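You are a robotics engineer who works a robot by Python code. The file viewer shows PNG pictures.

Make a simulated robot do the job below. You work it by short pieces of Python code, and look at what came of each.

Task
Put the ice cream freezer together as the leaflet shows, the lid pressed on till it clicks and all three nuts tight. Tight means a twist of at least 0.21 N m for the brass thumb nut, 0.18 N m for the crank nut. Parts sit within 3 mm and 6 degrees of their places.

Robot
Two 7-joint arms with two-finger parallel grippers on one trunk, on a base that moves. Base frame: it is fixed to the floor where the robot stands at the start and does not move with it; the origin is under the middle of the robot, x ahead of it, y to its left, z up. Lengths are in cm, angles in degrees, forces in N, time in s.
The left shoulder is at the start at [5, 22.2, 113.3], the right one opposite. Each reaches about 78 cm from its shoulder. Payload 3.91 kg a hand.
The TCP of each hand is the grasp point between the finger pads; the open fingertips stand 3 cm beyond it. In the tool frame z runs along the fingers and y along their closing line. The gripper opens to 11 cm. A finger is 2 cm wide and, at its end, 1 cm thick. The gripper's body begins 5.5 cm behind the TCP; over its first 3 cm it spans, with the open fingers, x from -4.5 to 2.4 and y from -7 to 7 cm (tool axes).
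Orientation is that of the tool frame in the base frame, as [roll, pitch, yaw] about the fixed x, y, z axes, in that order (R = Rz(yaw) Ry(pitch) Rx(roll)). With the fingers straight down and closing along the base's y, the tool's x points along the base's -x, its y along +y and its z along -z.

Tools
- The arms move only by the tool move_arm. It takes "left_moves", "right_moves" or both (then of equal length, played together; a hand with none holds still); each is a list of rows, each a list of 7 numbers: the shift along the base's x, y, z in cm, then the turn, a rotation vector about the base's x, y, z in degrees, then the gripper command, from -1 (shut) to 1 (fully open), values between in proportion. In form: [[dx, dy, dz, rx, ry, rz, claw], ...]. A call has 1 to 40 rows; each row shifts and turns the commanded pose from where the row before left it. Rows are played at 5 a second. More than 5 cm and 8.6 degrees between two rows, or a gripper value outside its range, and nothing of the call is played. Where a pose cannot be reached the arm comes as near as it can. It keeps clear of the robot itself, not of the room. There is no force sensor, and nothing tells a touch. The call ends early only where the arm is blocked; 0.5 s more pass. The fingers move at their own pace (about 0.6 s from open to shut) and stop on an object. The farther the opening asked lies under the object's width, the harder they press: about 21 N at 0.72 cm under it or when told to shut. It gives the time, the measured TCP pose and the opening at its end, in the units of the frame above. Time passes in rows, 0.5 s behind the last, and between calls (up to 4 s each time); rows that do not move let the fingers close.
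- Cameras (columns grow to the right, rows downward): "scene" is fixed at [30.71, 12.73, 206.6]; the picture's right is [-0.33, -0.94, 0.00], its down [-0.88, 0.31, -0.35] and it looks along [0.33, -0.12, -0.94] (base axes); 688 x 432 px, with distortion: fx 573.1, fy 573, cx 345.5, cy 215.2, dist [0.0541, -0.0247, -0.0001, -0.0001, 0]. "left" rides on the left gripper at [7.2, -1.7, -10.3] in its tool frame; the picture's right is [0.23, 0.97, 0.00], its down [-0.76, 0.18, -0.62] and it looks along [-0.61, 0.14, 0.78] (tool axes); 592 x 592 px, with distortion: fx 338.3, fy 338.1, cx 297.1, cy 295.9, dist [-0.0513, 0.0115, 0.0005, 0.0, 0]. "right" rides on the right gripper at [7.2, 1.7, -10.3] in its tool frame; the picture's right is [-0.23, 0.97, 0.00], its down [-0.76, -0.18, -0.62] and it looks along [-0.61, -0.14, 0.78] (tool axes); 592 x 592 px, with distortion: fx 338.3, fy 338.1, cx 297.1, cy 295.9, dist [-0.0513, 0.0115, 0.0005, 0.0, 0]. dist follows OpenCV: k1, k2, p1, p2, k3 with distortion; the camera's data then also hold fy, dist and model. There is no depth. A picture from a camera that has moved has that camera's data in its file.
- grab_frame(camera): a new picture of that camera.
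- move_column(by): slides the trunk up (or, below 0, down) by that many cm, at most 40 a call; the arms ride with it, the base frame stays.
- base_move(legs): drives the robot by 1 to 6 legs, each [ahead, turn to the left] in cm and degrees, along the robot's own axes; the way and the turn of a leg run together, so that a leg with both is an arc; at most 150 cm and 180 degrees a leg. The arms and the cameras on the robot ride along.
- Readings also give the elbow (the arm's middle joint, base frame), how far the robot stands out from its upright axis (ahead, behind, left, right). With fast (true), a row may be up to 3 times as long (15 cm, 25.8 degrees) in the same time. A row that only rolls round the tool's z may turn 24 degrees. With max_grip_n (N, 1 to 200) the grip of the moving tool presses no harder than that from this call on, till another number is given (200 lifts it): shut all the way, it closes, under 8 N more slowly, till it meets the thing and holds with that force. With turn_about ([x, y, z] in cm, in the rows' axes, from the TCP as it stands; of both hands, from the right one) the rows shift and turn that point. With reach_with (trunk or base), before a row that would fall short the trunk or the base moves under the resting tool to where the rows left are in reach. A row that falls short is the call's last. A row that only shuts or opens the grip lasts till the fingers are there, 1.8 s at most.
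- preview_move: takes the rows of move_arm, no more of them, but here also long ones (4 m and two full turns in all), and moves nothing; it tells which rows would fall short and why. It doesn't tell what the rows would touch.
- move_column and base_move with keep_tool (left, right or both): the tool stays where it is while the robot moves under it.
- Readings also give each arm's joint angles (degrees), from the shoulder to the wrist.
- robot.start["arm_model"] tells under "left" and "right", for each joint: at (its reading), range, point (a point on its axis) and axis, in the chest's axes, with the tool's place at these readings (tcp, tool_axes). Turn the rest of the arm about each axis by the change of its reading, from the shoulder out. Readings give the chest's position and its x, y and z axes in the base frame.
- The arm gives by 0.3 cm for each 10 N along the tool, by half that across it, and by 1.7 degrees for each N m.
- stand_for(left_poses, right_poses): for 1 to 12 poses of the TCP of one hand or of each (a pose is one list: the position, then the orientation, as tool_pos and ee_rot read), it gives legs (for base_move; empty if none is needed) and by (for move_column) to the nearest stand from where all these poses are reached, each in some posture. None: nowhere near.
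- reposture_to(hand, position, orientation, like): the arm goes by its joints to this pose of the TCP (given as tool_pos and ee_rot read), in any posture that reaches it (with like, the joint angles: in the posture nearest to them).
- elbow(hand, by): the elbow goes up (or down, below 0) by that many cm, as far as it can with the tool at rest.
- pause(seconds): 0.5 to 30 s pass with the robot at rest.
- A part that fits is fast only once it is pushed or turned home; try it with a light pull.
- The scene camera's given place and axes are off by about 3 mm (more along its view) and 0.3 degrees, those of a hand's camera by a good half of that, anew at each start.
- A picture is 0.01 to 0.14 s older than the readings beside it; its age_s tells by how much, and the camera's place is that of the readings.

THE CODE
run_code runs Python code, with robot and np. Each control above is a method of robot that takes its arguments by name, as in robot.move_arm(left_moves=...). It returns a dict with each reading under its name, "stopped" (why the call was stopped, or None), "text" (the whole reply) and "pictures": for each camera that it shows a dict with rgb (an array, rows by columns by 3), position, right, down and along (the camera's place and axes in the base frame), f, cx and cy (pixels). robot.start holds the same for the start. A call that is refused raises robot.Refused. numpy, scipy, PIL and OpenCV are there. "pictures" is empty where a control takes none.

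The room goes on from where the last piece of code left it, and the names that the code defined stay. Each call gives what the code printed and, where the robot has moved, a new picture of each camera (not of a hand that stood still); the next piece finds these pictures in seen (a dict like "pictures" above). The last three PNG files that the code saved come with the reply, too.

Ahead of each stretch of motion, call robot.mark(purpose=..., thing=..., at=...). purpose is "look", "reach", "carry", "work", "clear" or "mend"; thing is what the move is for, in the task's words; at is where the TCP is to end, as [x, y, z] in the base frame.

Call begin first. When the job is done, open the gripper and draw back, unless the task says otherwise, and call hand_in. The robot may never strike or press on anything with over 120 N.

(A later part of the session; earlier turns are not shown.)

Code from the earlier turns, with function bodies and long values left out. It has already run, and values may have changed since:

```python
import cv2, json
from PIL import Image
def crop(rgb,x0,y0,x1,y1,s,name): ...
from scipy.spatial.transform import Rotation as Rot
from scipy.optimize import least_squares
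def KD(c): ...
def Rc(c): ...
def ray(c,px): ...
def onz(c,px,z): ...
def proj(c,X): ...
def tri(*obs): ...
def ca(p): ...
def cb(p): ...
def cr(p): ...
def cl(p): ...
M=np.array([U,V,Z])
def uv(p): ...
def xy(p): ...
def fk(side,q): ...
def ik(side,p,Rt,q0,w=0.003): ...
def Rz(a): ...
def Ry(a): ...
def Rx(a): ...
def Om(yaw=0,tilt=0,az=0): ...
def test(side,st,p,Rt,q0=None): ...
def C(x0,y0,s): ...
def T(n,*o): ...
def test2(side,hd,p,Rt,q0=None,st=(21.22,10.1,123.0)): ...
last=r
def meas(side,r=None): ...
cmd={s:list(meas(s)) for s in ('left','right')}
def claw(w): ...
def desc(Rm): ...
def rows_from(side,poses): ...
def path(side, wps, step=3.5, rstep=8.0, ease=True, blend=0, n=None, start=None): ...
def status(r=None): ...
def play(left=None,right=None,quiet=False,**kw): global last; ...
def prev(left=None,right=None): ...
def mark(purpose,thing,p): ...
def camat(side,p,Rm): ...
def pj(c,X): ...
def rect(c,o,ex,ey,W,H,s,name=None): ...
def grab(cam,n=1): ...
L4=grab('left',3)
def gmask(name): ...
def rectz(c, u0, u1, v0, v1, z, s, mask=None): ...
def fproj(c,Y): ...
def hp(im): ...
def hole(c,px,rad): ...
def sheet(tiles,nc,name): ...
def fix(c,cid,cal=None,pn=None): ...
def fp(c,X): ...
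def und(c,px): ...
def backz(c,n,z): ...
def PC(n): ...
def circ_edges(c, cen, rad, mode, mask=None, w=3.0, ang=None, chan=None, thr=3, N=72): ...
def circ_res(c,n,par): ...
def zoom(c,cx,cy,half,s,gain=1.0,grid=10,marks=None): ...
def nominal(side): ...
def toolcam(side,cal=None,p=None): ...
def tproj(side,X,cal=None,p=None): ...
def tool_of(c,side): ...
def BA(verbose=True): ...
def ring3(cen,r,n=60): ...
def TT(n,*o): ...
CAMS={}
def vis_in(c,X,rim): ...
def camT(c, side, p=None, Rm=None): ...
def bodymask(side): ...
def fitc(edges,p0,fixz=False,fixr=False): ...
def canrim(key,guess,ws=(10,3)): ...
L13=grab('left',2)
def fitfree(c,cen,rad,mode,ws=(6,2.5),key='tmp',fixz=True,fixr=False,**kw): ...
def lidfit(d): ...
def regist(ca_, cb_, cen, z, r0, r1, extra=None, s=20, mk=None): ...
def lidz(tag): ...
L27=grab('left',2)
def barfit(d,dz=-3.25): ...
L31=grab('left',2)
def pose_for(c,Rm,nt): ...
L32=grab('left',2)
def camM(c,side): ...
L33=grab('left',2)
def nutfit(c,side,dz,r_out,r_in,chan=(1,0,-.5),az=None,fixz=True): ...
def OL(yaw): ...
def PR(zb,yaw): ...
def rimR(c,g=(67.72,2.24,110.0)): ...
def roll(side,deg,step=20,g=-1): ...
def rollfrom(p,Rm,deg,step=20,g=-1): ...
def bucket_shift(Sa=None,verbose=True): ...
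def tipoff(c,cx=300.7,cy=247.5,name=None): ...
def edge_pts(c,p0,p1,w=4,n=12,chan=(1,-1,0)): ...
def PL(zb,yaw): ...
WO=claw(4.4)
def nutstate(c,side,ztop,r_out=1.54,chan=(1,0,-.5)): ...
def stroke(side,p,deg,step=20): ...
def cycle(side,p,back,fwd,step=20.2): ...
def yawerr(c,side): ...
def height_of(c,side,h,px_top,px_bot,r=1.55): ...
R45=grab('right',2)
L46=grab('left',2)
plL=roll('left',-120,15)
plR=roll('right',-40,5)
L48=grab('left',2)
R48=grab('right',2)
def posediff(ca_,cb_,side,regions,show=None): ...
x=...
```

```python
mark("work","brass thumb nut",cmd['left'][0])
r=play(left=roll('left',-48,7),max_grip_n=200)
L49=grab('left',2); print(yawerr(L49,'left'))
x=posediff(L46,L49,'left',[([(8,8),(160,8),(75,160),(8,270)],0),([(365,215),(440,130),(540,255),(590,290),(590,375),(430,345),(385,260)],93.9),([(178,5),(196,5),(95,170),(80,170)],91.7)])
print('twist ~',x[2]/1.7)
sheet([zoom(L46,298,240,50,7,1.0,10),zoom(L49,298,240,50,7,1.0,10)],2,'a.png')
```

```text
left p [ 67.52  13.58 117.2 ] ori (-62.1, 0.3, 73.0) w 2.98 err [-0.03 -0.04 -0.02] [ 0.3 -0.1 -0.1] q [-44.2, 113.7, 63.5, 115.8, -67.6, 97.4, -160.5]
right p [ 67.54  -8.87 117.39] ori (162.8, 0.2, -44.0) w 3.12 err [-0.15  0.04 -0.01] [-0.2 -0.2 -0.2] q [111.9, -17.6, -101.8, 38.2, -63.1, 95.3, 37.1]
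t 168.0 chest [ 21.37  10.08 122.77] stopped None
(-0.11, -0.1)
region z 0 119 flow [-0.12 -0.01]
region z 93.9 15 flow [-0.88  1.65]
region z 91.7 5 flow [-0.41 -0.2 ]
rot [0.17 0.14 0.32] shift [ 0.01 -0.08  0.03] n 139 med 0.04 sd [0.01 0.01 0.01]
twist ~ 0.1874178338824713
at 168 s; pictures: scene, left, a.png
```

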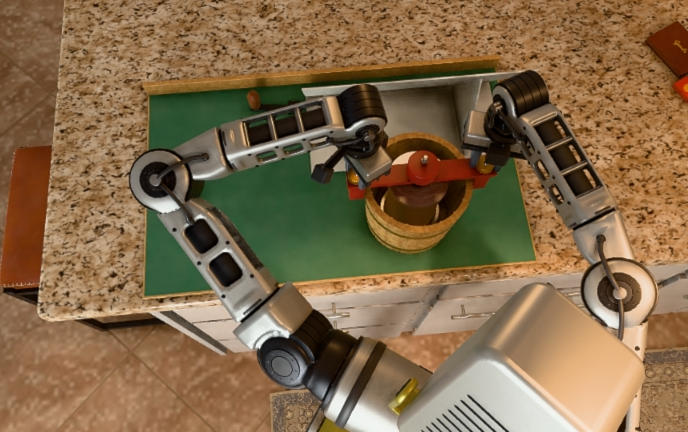

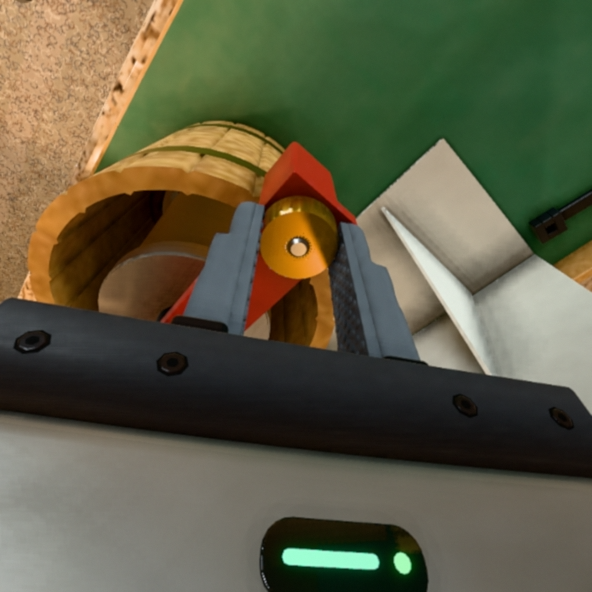

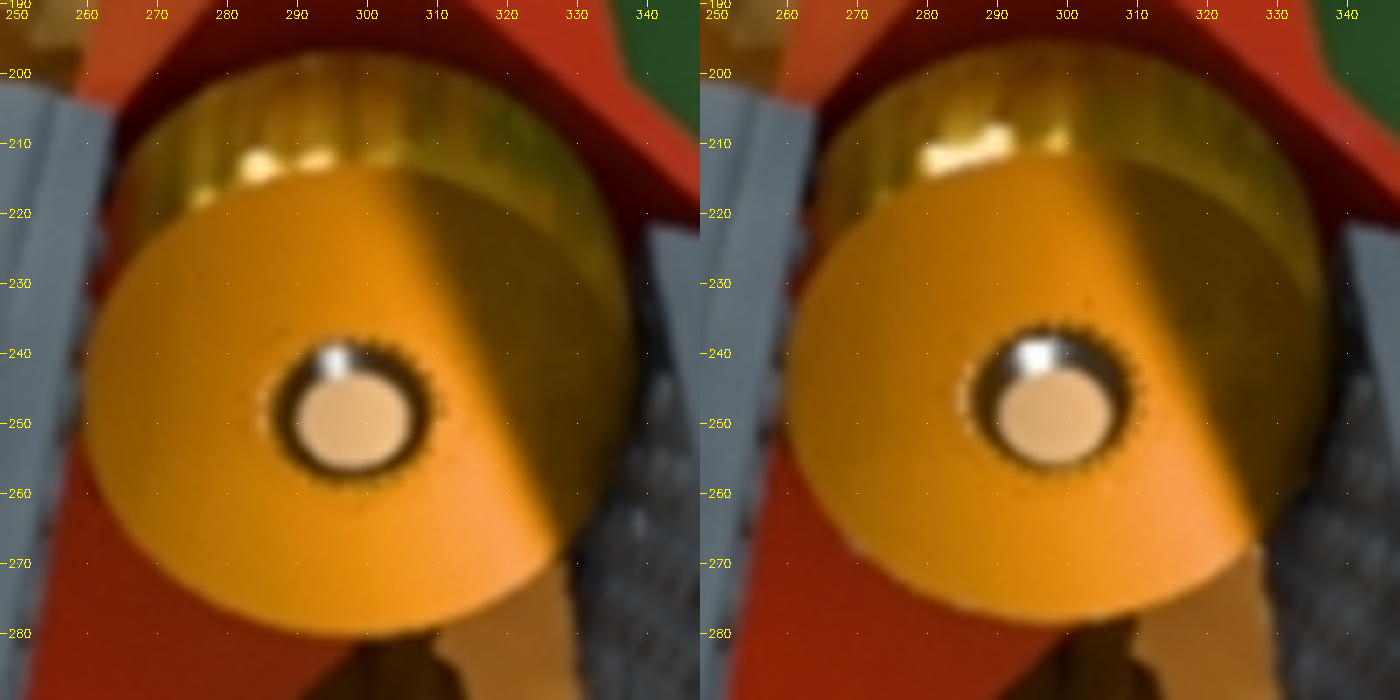

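```python
p0,Rm=cmd['left']; Rb=Rz(90)@Rm
pl=[(p0,Rm,WO),(p0,Rm,WO)]+rollfrom(p0,Rm,90,23,WO)+[(p0,Rb,-1),(p0,Rb,-1)]+rollfrom(p0,Rb,-90,8)
r=play(left=pl,max_grip_n=200)
L50=grab('left',2); print(yawerr(L50,'left'))
regL=[([(8,8),(160,8),(75,160),(8,270)],0),([(365,215),(440,130),(540,255),(590,290),(590,375),(430,345),(385,260)],93.9),([(178,5),(196,5),(95,170),(80,170)],91.7)]
x=posediff(L46,L50,'left',regL)
print('twist ~',x[2]/1.7)
sheet([zoom(L49,298,240,50,7,1.0,10),zoom(L50,298,240,50,7,1.0,10)],2,'a.png')
```

```text
left p [ 67.4   13.58 117.34] ori (-61.9, 0.4, 104.0) w 3.13 err [-0.15 -0.04  0.12] [0.4 0.1 0.1] q [-43.8, 113.6, 63.1, 115.8, -67.4, 97.4, -160.3]
right p [ 67.52  -8.88 117.39] ori (162.6, 0.3, -62.0) w 3.12 err [-0.17  0.03 -0.01] [-0.3 -0.1 -0.4] q [112.6, -17.8, -103.5, 38.2, -61.2, 94.7, 37.0]
t 173.2 chest [ 21.34  10.08 122.75] stopped None
(0.31, 0.1)
region z 0 117 flow [ 0.57 -0.3 ]
region z 93.9 16 flow [-3.53  4.92]
region z 91.7 5 flow [-0.38 -0.34]
rot [0.35 0.46 0.96] shift [-0.01 -0.06  0.1 ] n 138 med 0.05 sd [0.01 0.01 0.01]
twist ~ 0.5647035212497413
at 173 s; pictures: scene, a.png
```

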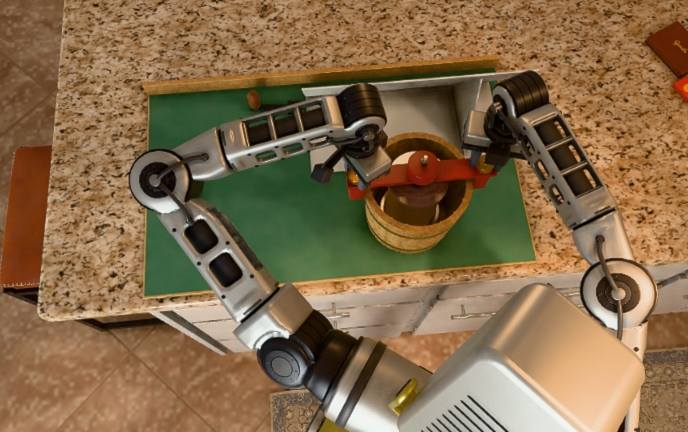

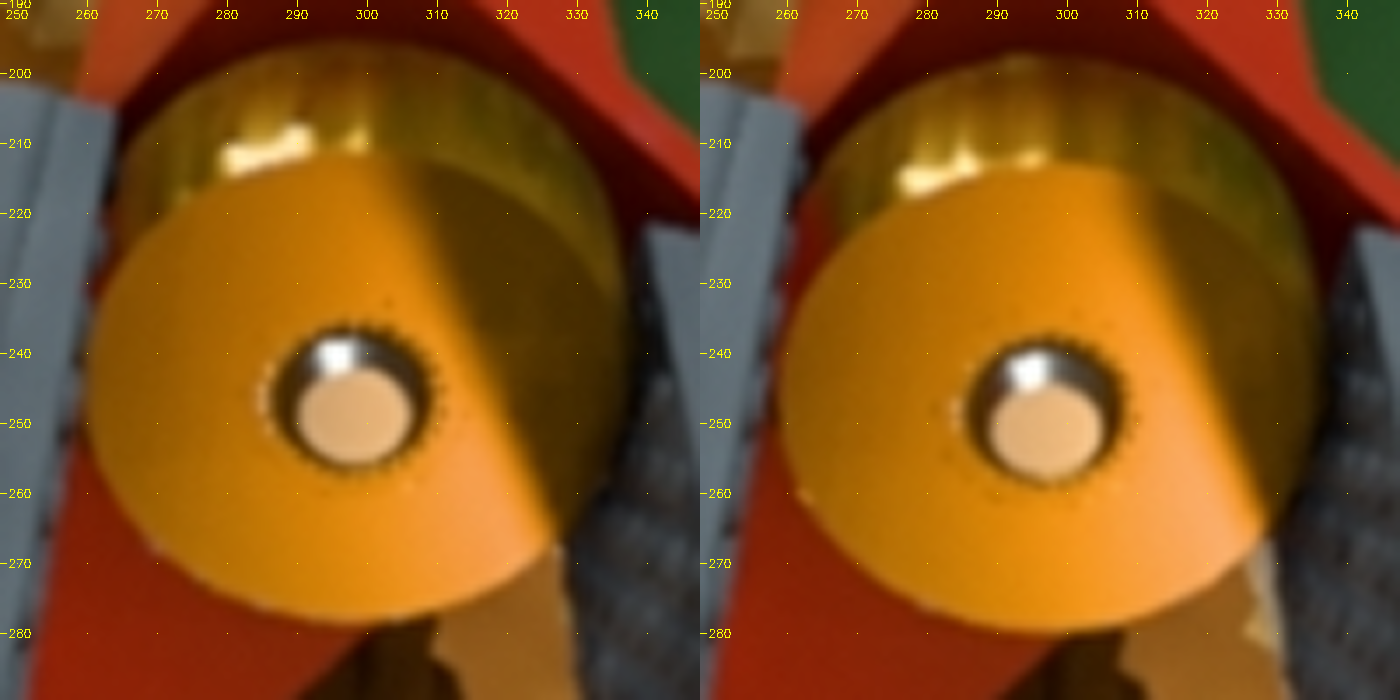

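```python
R50=grab('right',2)
regR=[([(448,14),(578,14),(578,105),(482,155)],91.7),([(400,232),(578,152),(578,180),(408,262)],0)]
x=posediff(R45,R50,'right',regR); print('twist held ~',x[2]/1.7)
sheet([zoom(R45,300,245,30,11,1.5,10),zoom(R48,300,245,30,11,1.5,10),zoom(R50,300,245,30,11,1.5,10),zoom(L50,298,243,30,11,1.0,10)],2,'a.png')
S50=bucket_shift()
```

```text
region z 91.7 87 flow [-1.13  3.88]
region z 0 87 flow [0.45 3.1 ]
rot [-0.23 -0.54 -0.17] shift [-0.   -0.02  0.1 ] n 174 med 0.04 sd [0.01 0.01 0.01]
twist held ~ -0.09783893486259194
shift (u,v) cm [('foot', [-0.02, -0.02], 0.2), ('rimnear', [-0.04, -0.04], 0.17), ('housing', [-0.06, -0.07], 0.3), ('barL', [0.38, -4.81], 0.39), ('mat', [0.1, -1.01], 0.13)]
at 173 s; pictures: a.png
```

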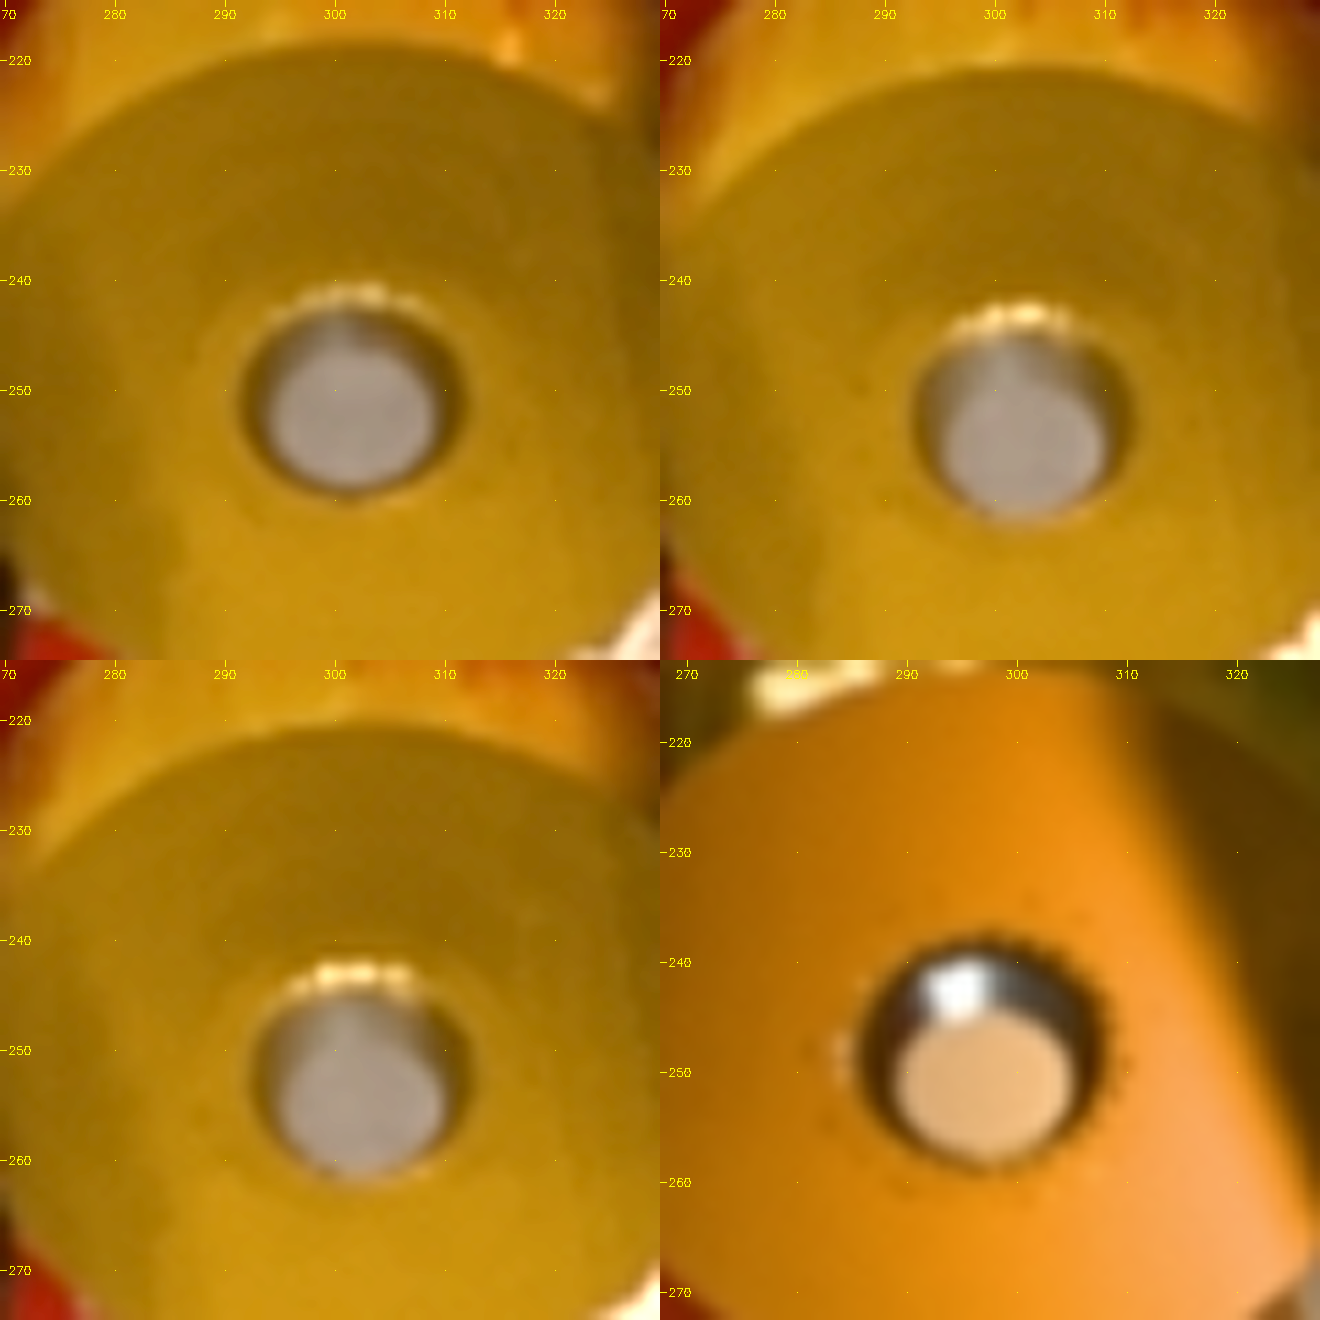

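```python
mark("work","brass thumb nut",cmd['right'][0])
r=play(right=roll('right',-40,8),max_grip_n=200)
R51=grab('right',2); print(yawerr(R51,'right'))
mark("clear","brass thumb nuts",cmd['right'][0])
r=play(left=[(cmd['left'][0],cmd['left'][1],WO)],right=[(cmd['right'][0],cmd['right'][1],WO)])
R52=grab('right',2); L52=grab('left',2)
x=posediff(L52,L50,'left',regL); print('left twist before release ~',x[2]/1.7)
sheet([R51['rgb'],R52['rgb']],2,'a.png')
```

```text
left p [ 67.39  13.59 117.34] ori (-61.9, 0.1, 73.0) w 3.12 err [-0.16 -0.03  0.12] [ 0.1 -0.   0.1] q [-43.8, 113.5, 63.1, 115.9, -67.5, 97.3, -160.4]
right p [ 67.46  -8.94 117.47] ori (123.2, 0.2, -83.0) w 3.18 err [-0.23 -0.03  0.07] [-0.2 -0.   0.2] q [113.6, -17.9, -106.1, 38.4, -58.1, 93.9, 76.0]
t 174.5 chest [ 21.32  10.09 122.74] stopped None
(0.22, 0.2)
left p [ 67.46  13.54 117.34] ori (-61.9, 0.1, 73.0) w 4.41 err [-0.09 -0.08  0.12] [ 0.1 -0.   0.1] q [-43.8, 113.7, 63.2, 115.8, -67.4, 97.2, -160.3]
right p [ 67.46  -8.94 117.5 ] ori (123.2, 0.1, -102.0) w 4.43 err [-0.23 -0.03  0.1 ] [-0.1  0.   0.2] q [113.6, -17.9, -106.1, 38.5, -58.1, 93.9, 76.1]
t 175.0 chest [ 21.32  10.08 122.75] stopped None
region z 0 118 flow [-0.56 -0.15]
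region z 93.9 12 flow [-3.88  4.24]
region z 91.7 8 flow [-1.66  0.34]
rot [0.33 0.3  0.78] shift [0.01 0.03 0.03] n 138 med 0.04 sd [0.01 0.01 0.01]
left twist before release ~ 0.45872616211456224
at 175 s; pictures: scene, right, left, a.png
```

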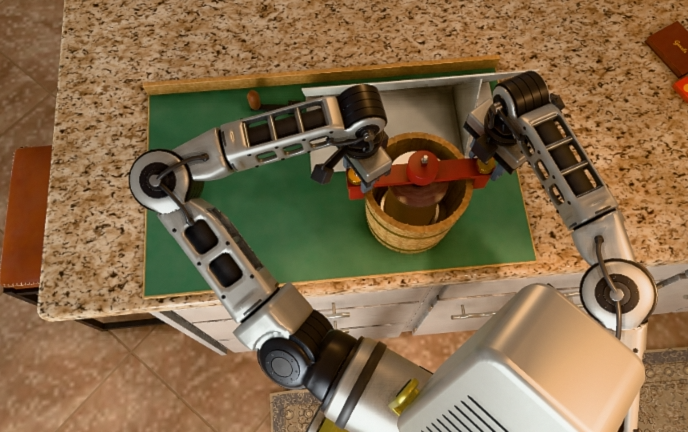

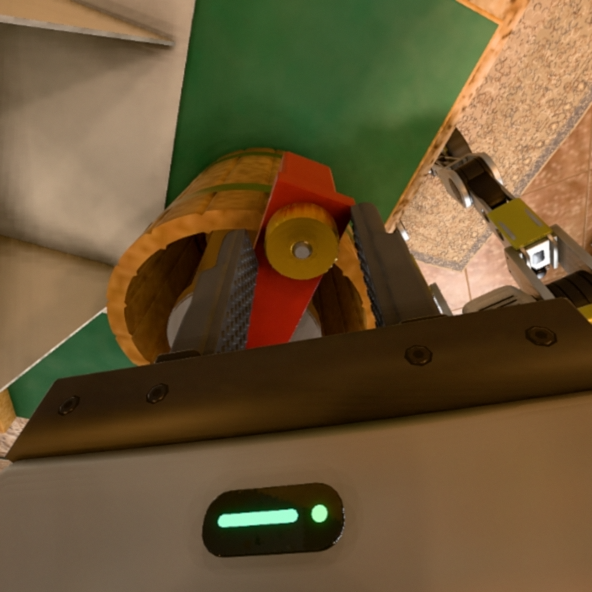

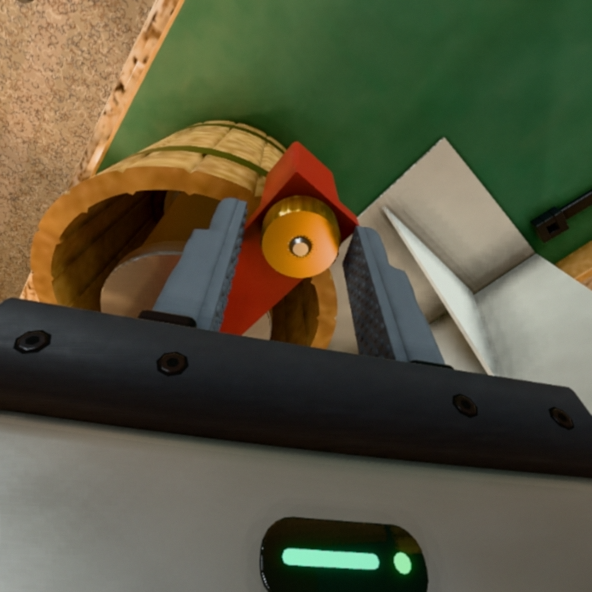

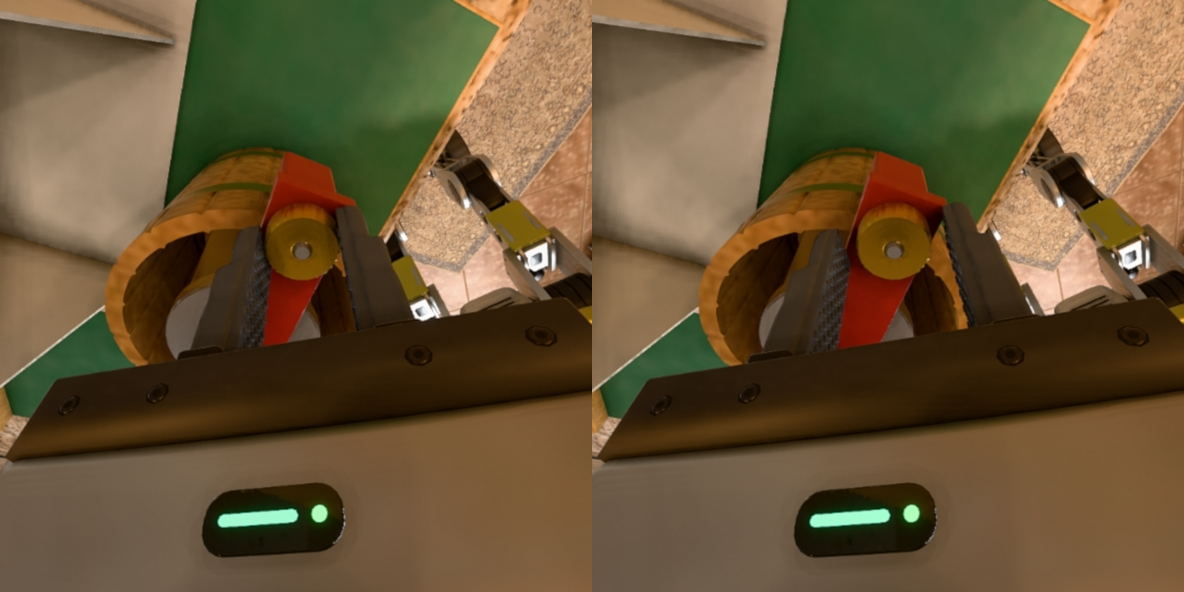

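```python
x=posediff(R52,R51,'right',[([(535,12),(585,12),(585,85),(505,185),(468,135)],0),([(415,225),(440,190),(470,235),(450,260)],0),([(110,15),(205,5),(178,60),(100,45)],93.9),([(465,5),(525,5),(440,150),(425,150),(490,25)],92.3)])
print('right twist before release ~',x[2]/1.7)
sheet([zoom(L13,430,165,65,5.5,1.6,10),zoom(L32,465,275,75,4.77,1.6,10)[:715,:715],zoom(L4,55,70,55,6.5,1.8,10),zoom(L33,470,300,85,4.21,1.6,10)[:715,:715]],2,'a.png')
```

```text
region z 0 120 flow [-0.79  2.47]
region z 0 35 flow [-1.51  1.2 ]
region z 93.9 3 flow [ 0.89 -1.77]
region z 92.3 17 flow [0.22 1.96]
rot [ 0.05 -0.03  0.59] shift [ 0.07  0.01 -0.02] n 175 med 0.04 sd [0.01 0.   0.01]
right twist before release ~ 0.3448333761199342
at 175 s; pictures: a.png
```

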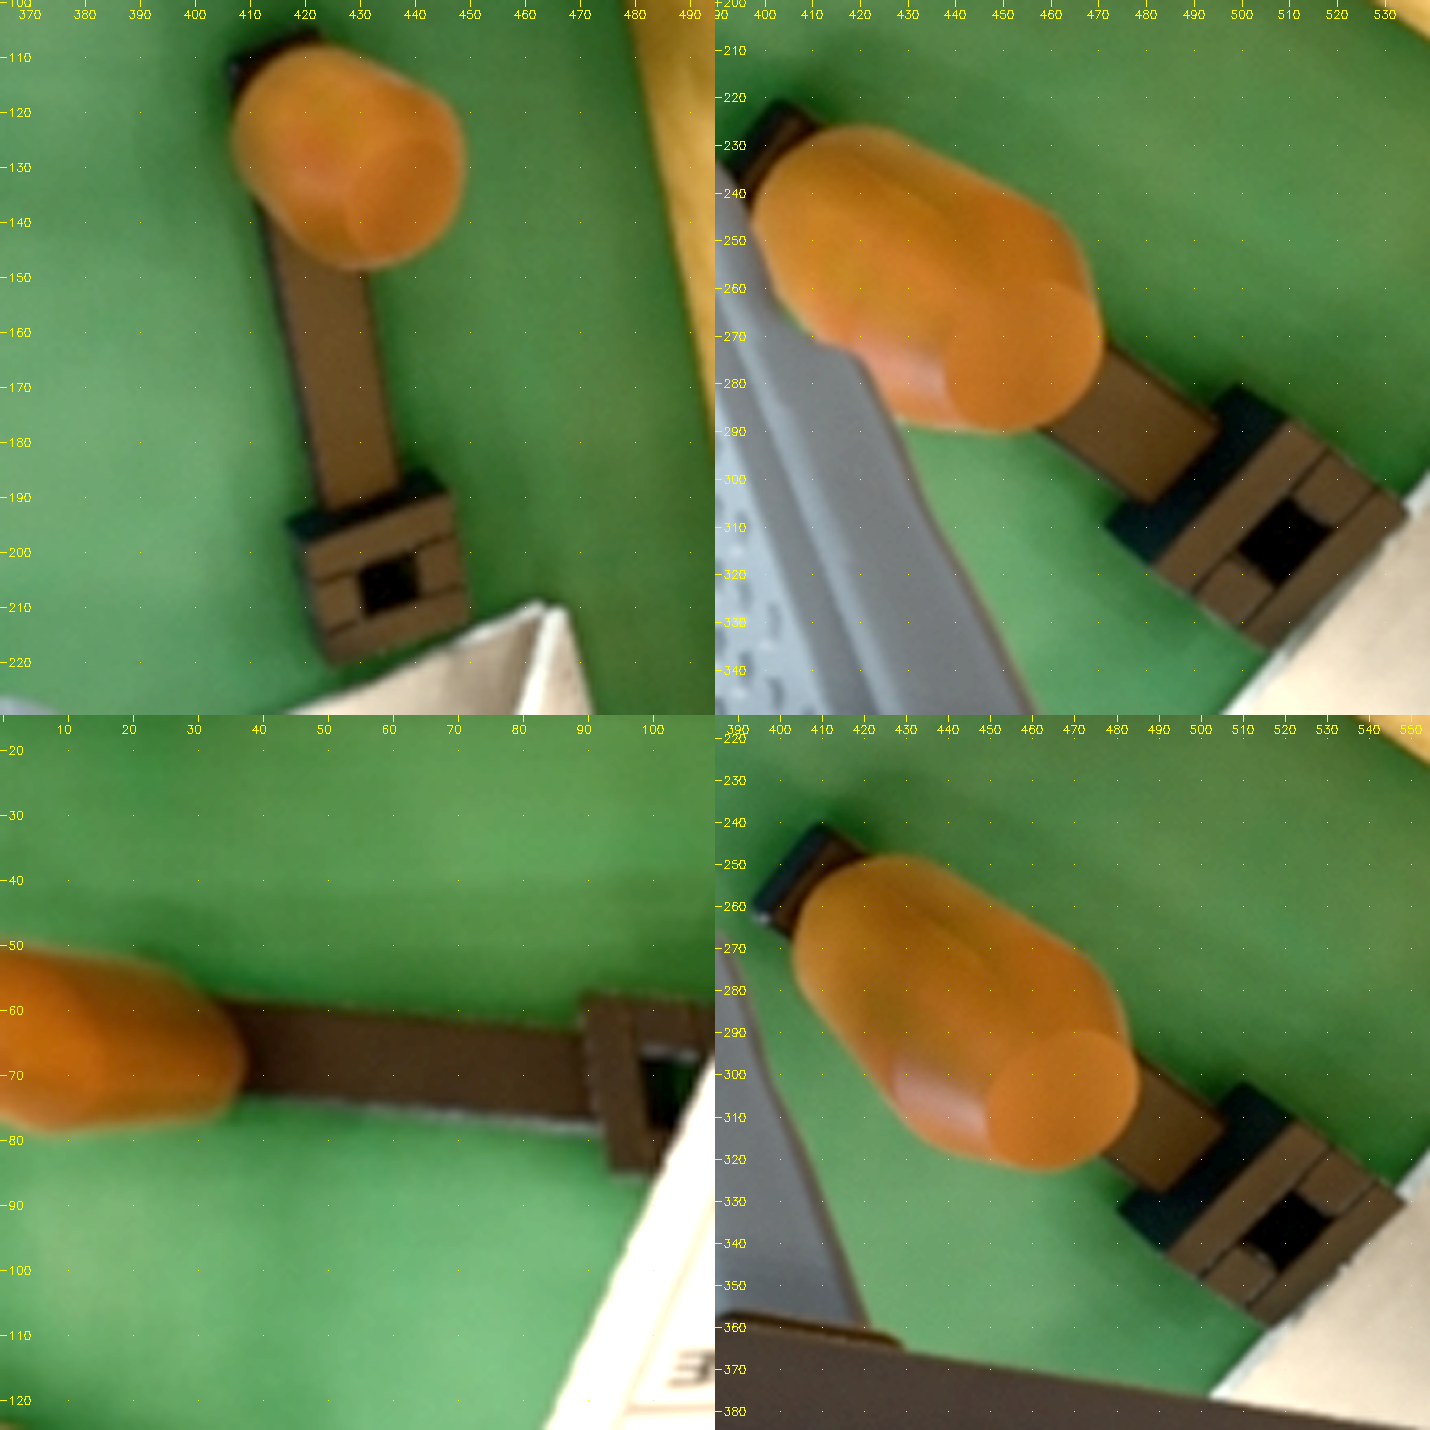

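```python
c13,c32,c33=PC('L13'),fix(L32,'left'),fix(L33,'left')
hub=[TT('corner%d'%i,(c13,a),(c32,b),(c33,c_)) for i,(a,b,c_) in enumerate(zip([(419.7,198.5),(446,188.7),(450,211.3),(424.5,221)],[(481.5,317),(511,287.5),(535,307),(506,337)],[(492,342),(522.5,311),(548,331),(517,360)]))]
hh=TT('hole',(c13,(435,205.7)),(c32,(509.5,313)),(c33,(521,337)),('S0',ca((740,204))))
kt=TT('knob top',(c13,(438,135.5)),(c32,(454,275.5)),(c33,(467,306)))
TT('arm root',(c13,(423.7,192.5)),(c32,(481,305)),(c33,(492,328))); TT('arm root',(c13,(437,188)),(c32,(495.5,289.5)),(c33,(505.5,312)))
TT('hub foot',(c13,(416.5,194.3)),(c32,(471.3,309.5)),(c33,(480,332)))
print(np.mean(hub,0),np.degrees(np.arctan2(*(kt-hh)[1::-1])),np.hypot(*(kt-hh)[:2]))
TT('stand back corner',(c13,(463,209)),(c32,(555,288)),(c33,(567,310)))
d=CAMS['L31']; print('bar frame'); 
sheet([zoom(L31,298,295,45,8,1.5,10),zoom(L27,298,295,45,8,1.5,10)],2,'a.png')
```

```text
corner0 [93.51 26.02 94.27] [[0.9, 0.4], [-0.8, -0.4], [-1.0, 0.5]]
corner1 [96.11 25.85 94.44] [[0.7, 0.3], [-1.4, -0.8], [-0.0, 0.9]]
corner2 [95.81 23.29 94.49] [[0.3, 0.2], [-0.7, -0.8], [0.1, 0.8]]
corner3 [93.15 23.4  94.33] [[0.3, 0.3], [-0.5, -1.6], [-0.2, 1.5]]
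hole [94.66 24.54 94.39] [[1.0, 0.5], [-0.6, -0.9], [-0.0, 0.8], [-0.2, 0.3]]
knob top [95.6  33.12 99.2 ] [[0.1, 0.3], [-0.2, -2.1], [-0.2, 1.9]]
arm root [94.14 26.1  93.61] [[0.8, 0.4], [-0.4, -0.8], [-1.2, 0.9]]
arm root [95.47 25.88 93.48] [[0.3, 0.2], [-0.9, -0.8], [0.3, 0.8]]
hub foot [93.46 26.   92.99] [[0.2, 0.2], [-0.4, -0.8], [0.1, 0.8]]
[94.64 24.64 94.38] 83.7985921317419 8.628391548868626
stand back corner [97.42 22.18 93.56] [[1.6, 0.4], [-2.7, -0.5], [-0.1, 1.1]]
bar frame
at 175 s; pictures: a.png
```

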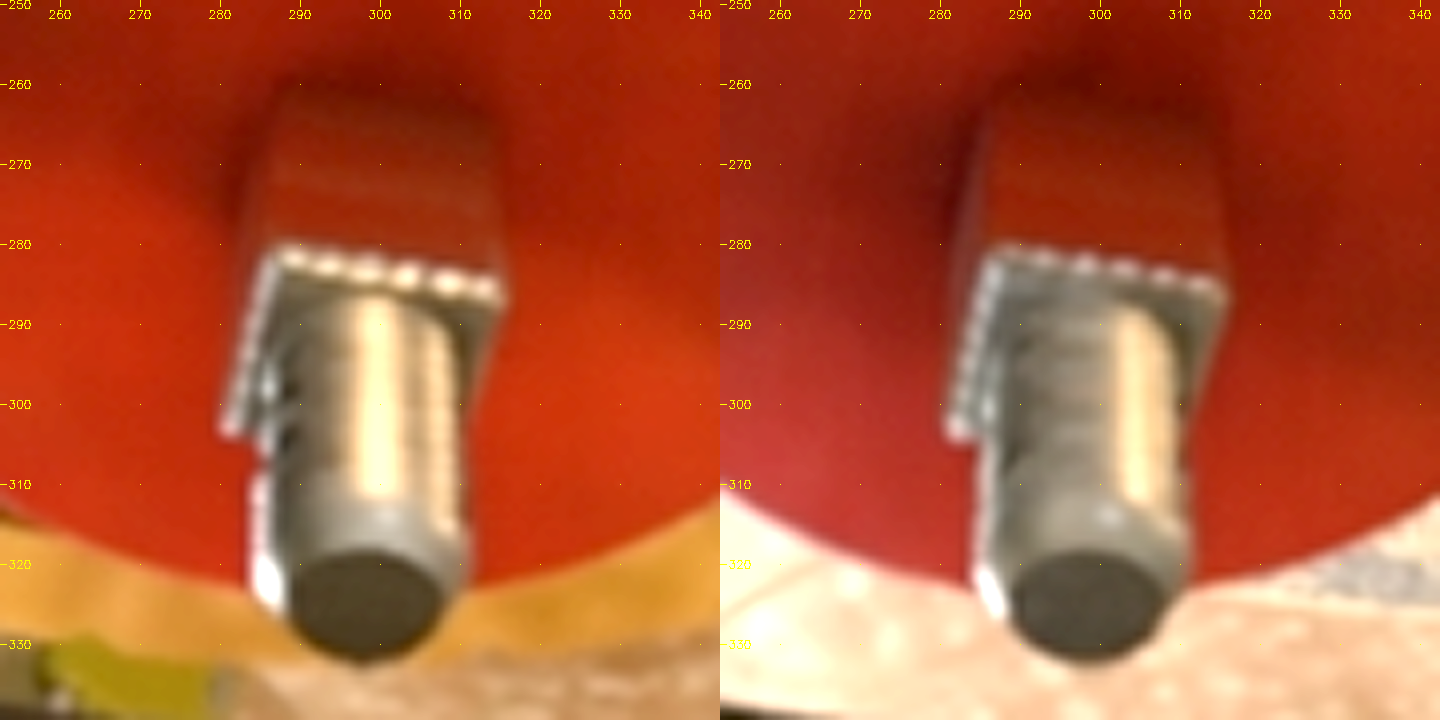

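```python
Ok=Om(-6.3,12,-6.3); kn=np.array([95.6,33.15,96.7])
gk=pose_for(kn,Ok,[0,0,1.25]); prek=gk-6.5*Ok[:,2]
print(gk,prek,test2('left',-34.7,gk,Ok,[80,60,-90,45,-90,70,-160]))
plL=path('left',[(cmd['left'][0]+[0,.3,4.5],None,claw(4.8)),((75,27,121),Om(-38,3,-6),claw(4.8)),((86,32.5,114),Om(-15,9,-6),claw(4.8)),(prek,Ok,claw(4.8))],step=3.4,blend=.8)
plR=path('right',[(cmd['right'][0]+[-.2,-.2,4.5],None,claw(4.8)),((58,-18,125),None,claw(6)),((46,-24,126),Om(140),claw(7))],step=3,blend=.8,n=len(plL))
r_=prev(left=plL,right=plR)
Op=Rz(96.3)@Ok
for z in (121.7,126): print(test2('left',-34.7,(58.8,2.2,z),Op,[130,40,-120,100,-60,80,0]))
```

```text
[95.34 33.18 97.92] [ 94.    33.33 104.28] (array([  80.,   68.,  -90.,   52.,  -90.,   69., -168.]), 0.0, 0.0, 'elbow', array([ 64.,  40., 121.]))
every row is in reach
(array([ 139.,   32., -116.,  106.,  -49.,   95.,    7.]), 0.0, 0.0, 'elbow', array([ 61.,  27., 142.]))
(array([ 142.,   31., -114.,  100.,  -45.,  101.,    5.]), 0.0, 0.0, 'elbow', array([ 60.,  27., 144.]))
at 175 s; pictures: scene
```

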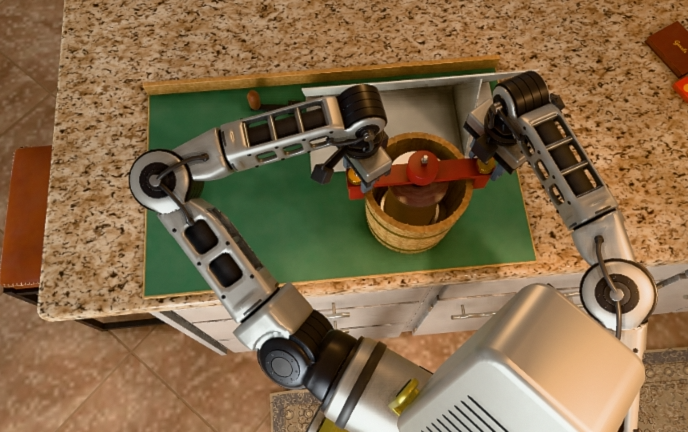

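```python
seq=plL[3::3]+[plL[-1],(gk,Ok,0),(gk+[-1,0,5],Ok,0),(np.array([82,34,114]),Rz(30)@Ok,0),(np.array([68,26,124]),Rz(60)@Ok,0),(np.array([60,12,126.5]),Rz(85)@Ok,0),(np.array([58.8,2.2,126]),Op,0),(np.array([58.8,2.2,121.6]),Op,0)]
r_=prev(left=seq)
```

```text
left hand would fall short: row 12, 13 (row 12: the arm would meet the other arm; short by 2.8 cm and 3.0 degrees; another posture of the arm reaches the last pose; with reach_with the robot looks for a place from which the rows are in reach)
at 175 s; pictures: scene
```

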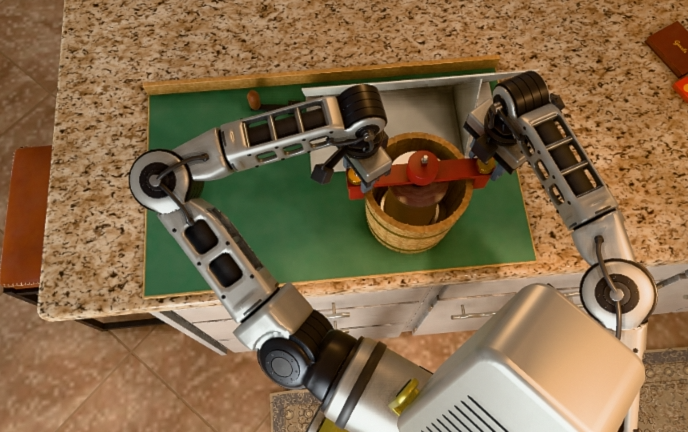

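```python
seqR=plR[3::3]+[plR[-1]]; seqR+=[seqR[-1]]*(len(seq)-len(seqR))
r_=prev(left=seq,right=seqR)
if 'every row' in r_['text']:
    mark("reach","crank",prek)
    r=play(left=plL,right=plR)
    L53=grab('left',3); CAMS['L53']=camT(L53,'left'); S53=grab('scene',3)
    Image.fromarray(zoom(L53,220,170,170,4,1.5,20)).save('a.png'); Image.fromarray(zoom(S53,420,185,85,7,1.1,20)).save('b.png')
```

```text
every row is in reach
left p [ 93.93  33.23 104.62] ori (-6.6, 12.1, -6.0) w 4.81 err [-0.07 -0.1   0.34] [ 0.2 -0.1 -0.3] q [-55.7, 112.0, 36.6, 60.8, -71.9, 66.6, -165.8]
right p [ 45.91 -23.72 126.06] ori (139.8, 0.3, 50.0) w 6.91 err [-0.09  0.28  0.06] [ 0.2 -0.2 -0.2] q [131.1, 34.8, -101.0, 96.1, -55.3, 99.3, 66.2]
t 179.0 chest [ 21.2   10.13 122.49] stopped None
at 179 s; pictures: scene, right, left, a.png, b.png
```

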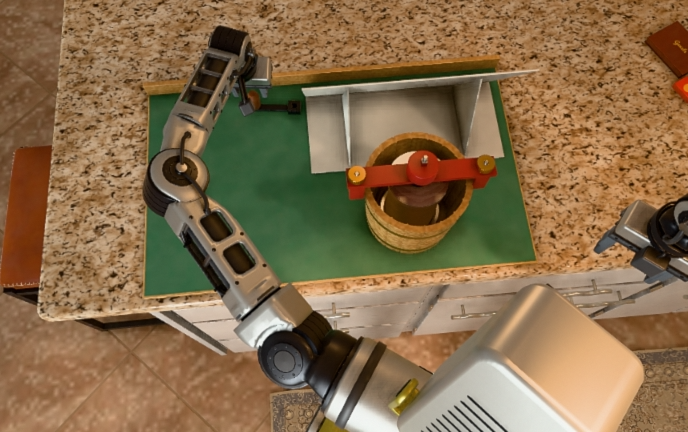

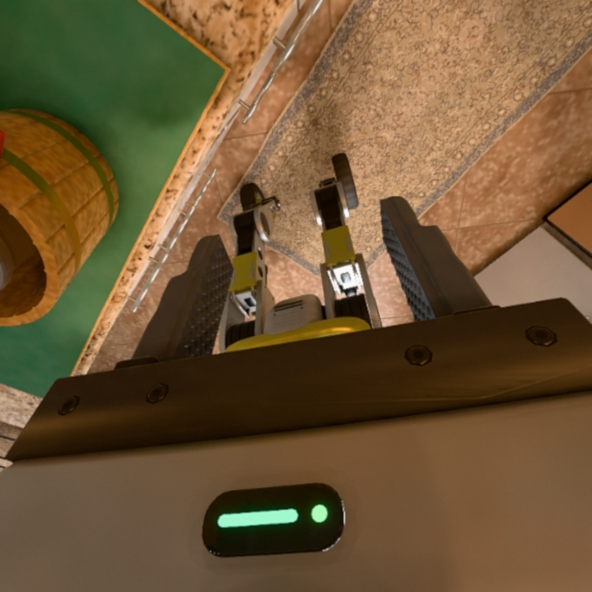

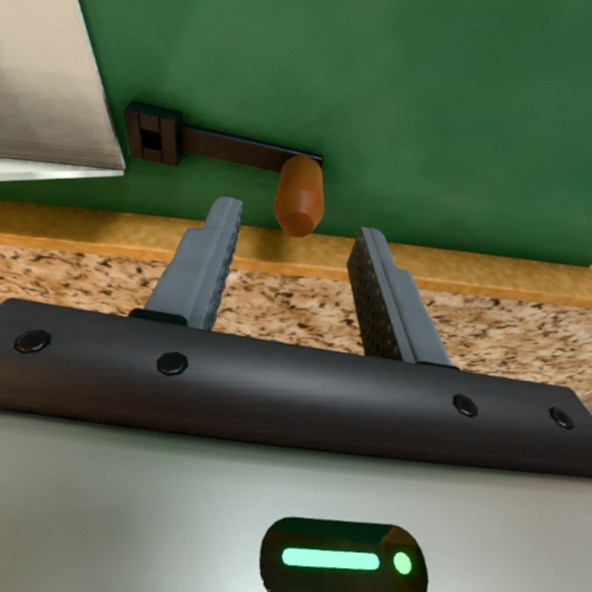

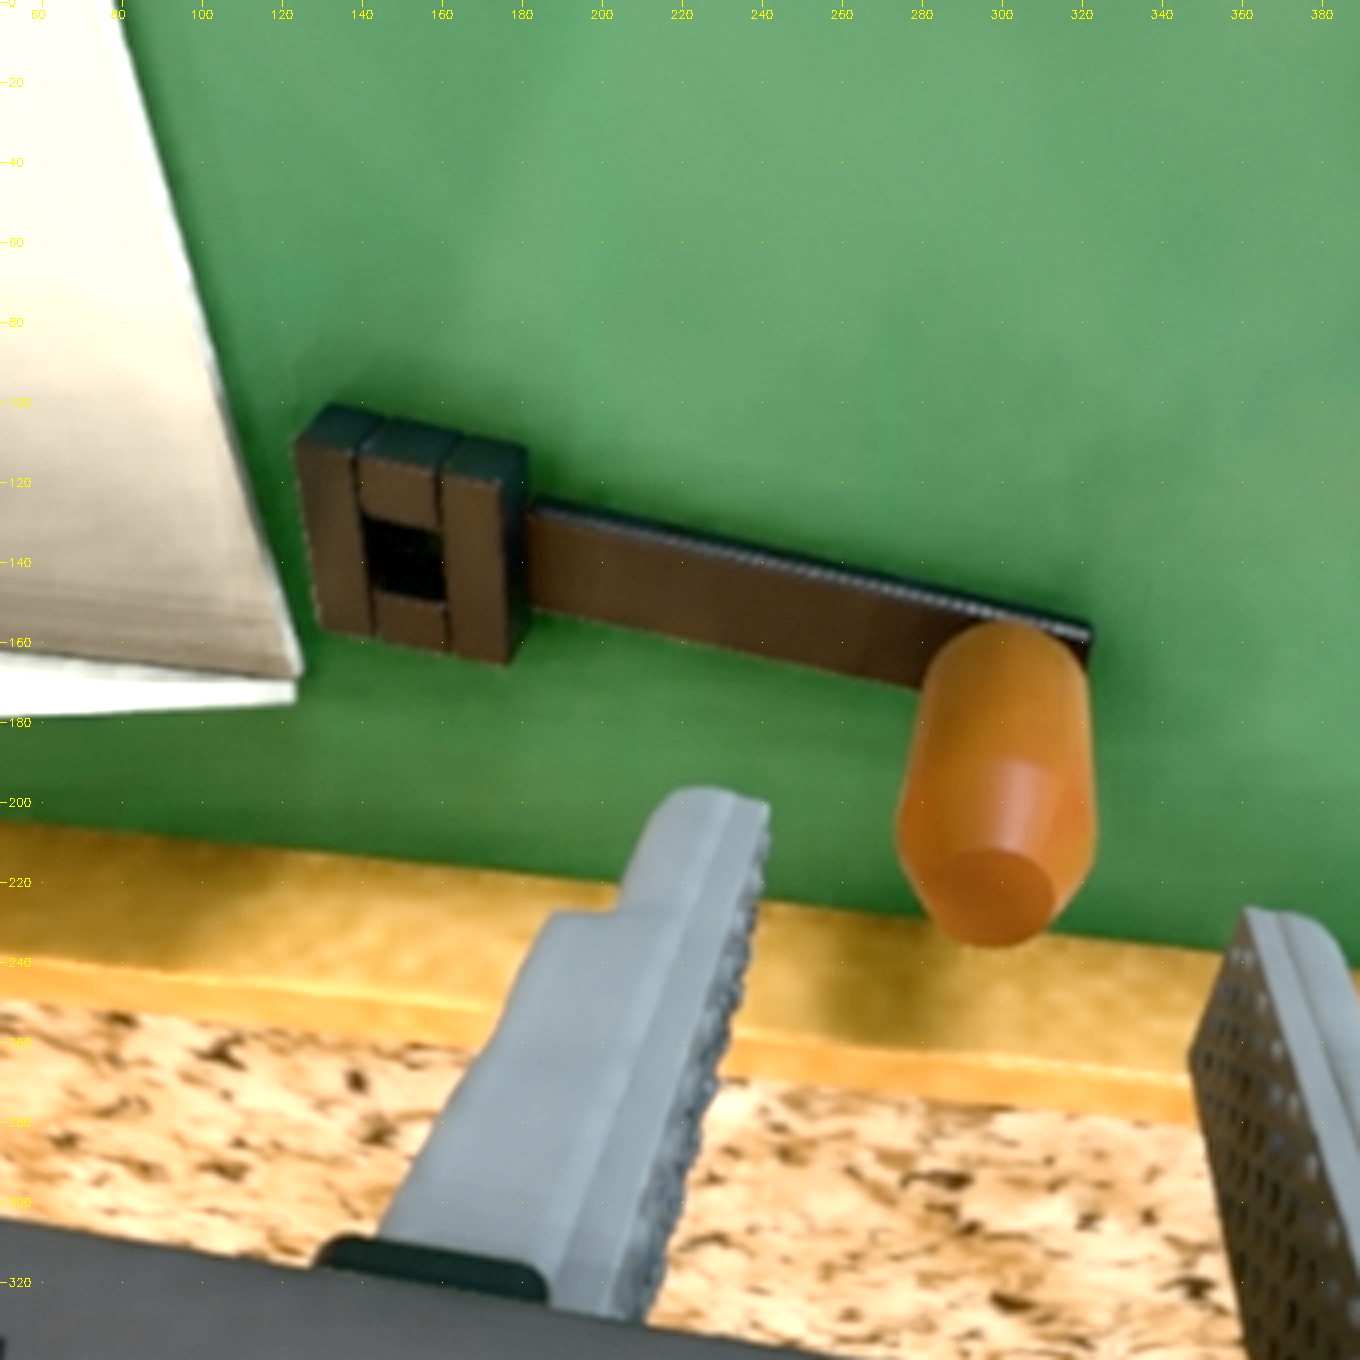

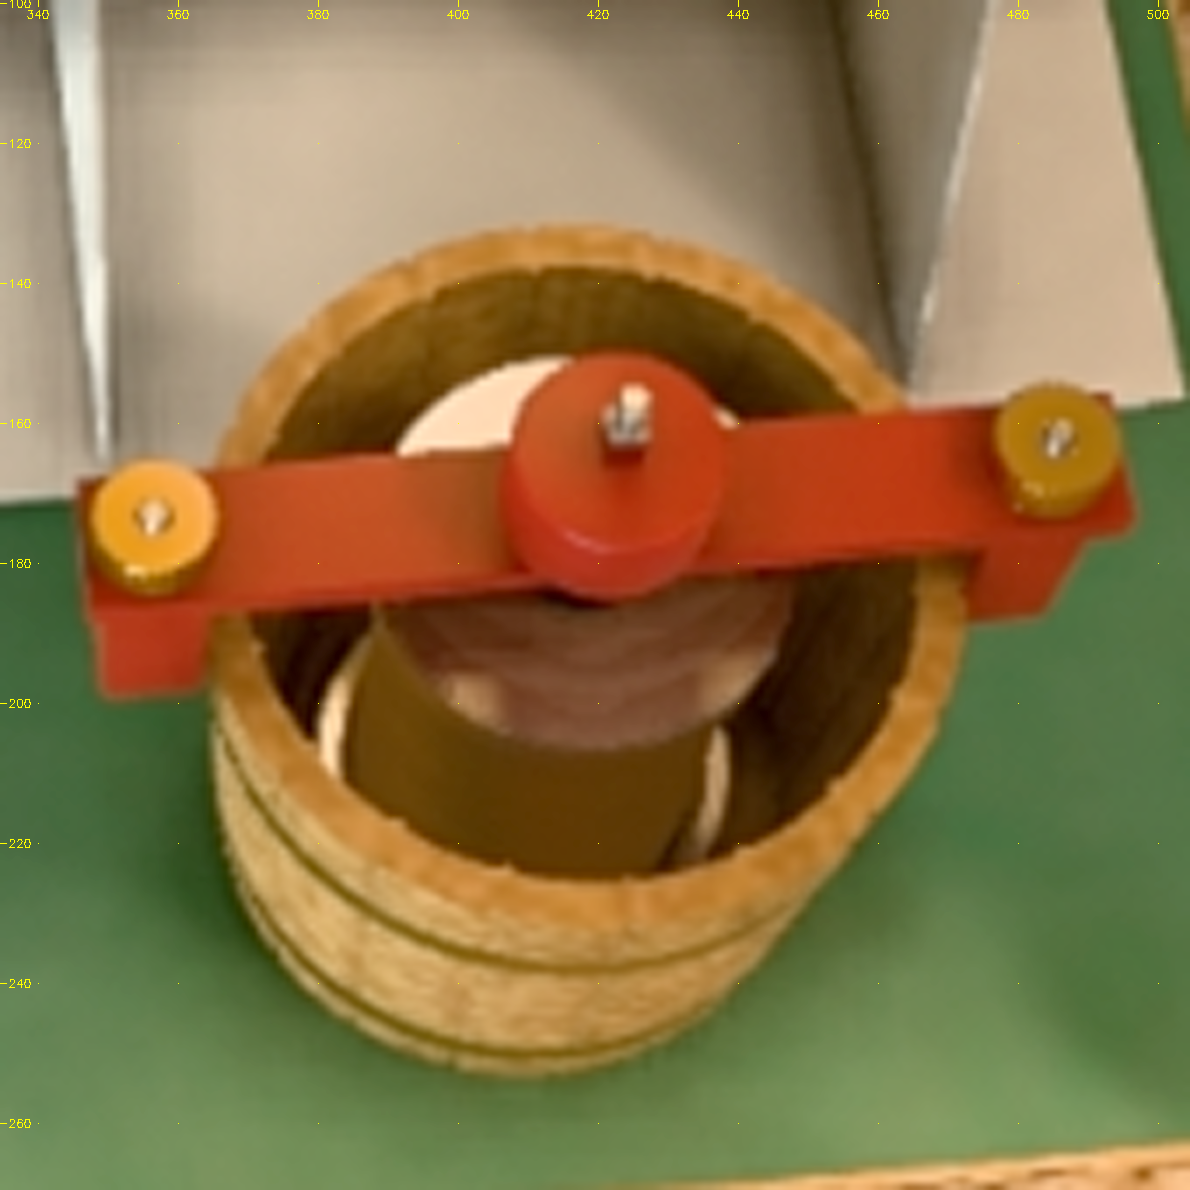

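```python
c53=fix(L53,'left'); d=CAMS['L53']
kt=TT('knob top',(c13,(438,135.5)),(c32,(454,275.5)),(c33,(467,306)),(c53,(297.7,224)))
hh=TT('hole',(c13,(435,205.7)),(c32,(509.5,313)),(c33,(521,337)),(c53,(150.7,139.5)))
print('cam tool',tool_of(L53,'left')[0],cmd['left'][0])
dz=tool_of(L53,'left')[0][2]-cmd['left'][0][2]
HC53=np.array([(122.5,110),(175,120),(176.5,165.5),(130,157)]); HO53=np.array([(139.5,129),(160,132.5),(161.5,149.5),(142.5,147.3)])
X=backz(d,und(d,HC53),hh[2]-dz); Y=backz(d,und(d,HO53),hh[2]-dz); print(X,Y,X.mean(0),Y.mean(0),[np.linalg.norm(Y[i]-Y[i-1]).round(2) for i in range(4)],[np.linalg.norm(X[i]-X[i-1]).round(2) for i in range(4)])
k=backz(d,und(d,[(297.7,224)]),kt[2]-dz)[0]; A=backz(d,und(d,[(184,151),(278,171.5)]),93.6-dz)
print('knob',k,'arm az',np.degrees(np.arctan2(*(A[1]-A[0])[1::-1])),np.degrees(np.arctan2(*(k-X.mean(0))[1::-1])),np.hypot(*(k-X.mean(0))[:2]))
```

```text
knob top [95.62 33.15 99.3 ] [[0.6, 0.1], [0.4, -2.0], [0.7, 2.3], [1.2, -1.4]]
hole [94.67 24.67 94.54] [[1.2, 0.0], [-0.5, -0.7], [0.2, 1.3], [0.7, -1.5]]
cam tool [ 93.8   33.11 104.52] [ 94.    33.33 104.28]
[[93.51 23.61 94.31]
 [93.73 26.32 94.31]
 [96.39 26.   94.31]
 [96.18 23.33 94.31]] [[94.44 24.29 94.31]
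 [94.51 25.39 94.31]
 [95.49 25.29 94.31]
 [95.49 24.21 94.31]] [94.95 24.82 94.31] [94.98 24.79 94.31] [np.float64(1.05), np.float64(1.1), np.float64(0.99), np.float64(1.08)] [np.float64(2.68), np.float64(2.72), np.float64(2.69), np.float64(2.68)]
knob [95.89 33.31 99.06] arm az 83.92290011285061 83.70533638939744 8.54766293439468
at 179 s; pictures: none, as the robot has not moved
```

```python
gk=pose_for([95.83,33.29,96.7],Ok,[0,0,1.25])
mark("reach","crank",gk)
pl=path('left',[(gk-3*Ok[:,2],Ok,claw(4.6)),(gk,Ok,claw(4.0))],step=1.8)+[(gk,Ok,-1)]*2
r=play(left=pl)
L54=grab('left',2); CAMS['L54']=camT(L54,'left')
if 1.9<last['left_grip_width']<3.0:
    mark("carry","crank",(58.8,2.2,121.7))
    r=play(left=[(gk+[-.1*z,.45*z,z],Ok,-1) for z in (.3,.9,1.7,2.5,3)])
L55=grab('left',3); CAMS['L55']=camT(L55,'left')
sheet([zoom(L54,130,180,75,5,1.7,10),zoom(L55,130,180,75,5,1.7,10)],2,'a.png')
```

```text
left p [95.26 33.28 98.47] ori (-6.4, 12.2, -5.0) w 3.97 err [-0.31 -0.04  0.55] [ 0.2 -0.2 -0.1] q [-65.5, 118.9, 27.2, 53.3, -55.4, 54.7, -172.8]
right p [ 45.91 -23.72 126.08] ori (139.8, 0.3, 31.0) w 6.91 err [-0.09  0.28  0.08] [ 0.2 -0.3 -0.2] q [131.0, 34.8, -101.0, 96.2, -55.3, 99.2, 66.3]
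t 180.3 chest [ 21.2   10.13 122.53] stopped None
at 180 s; pictures: scene, left, a.png
```

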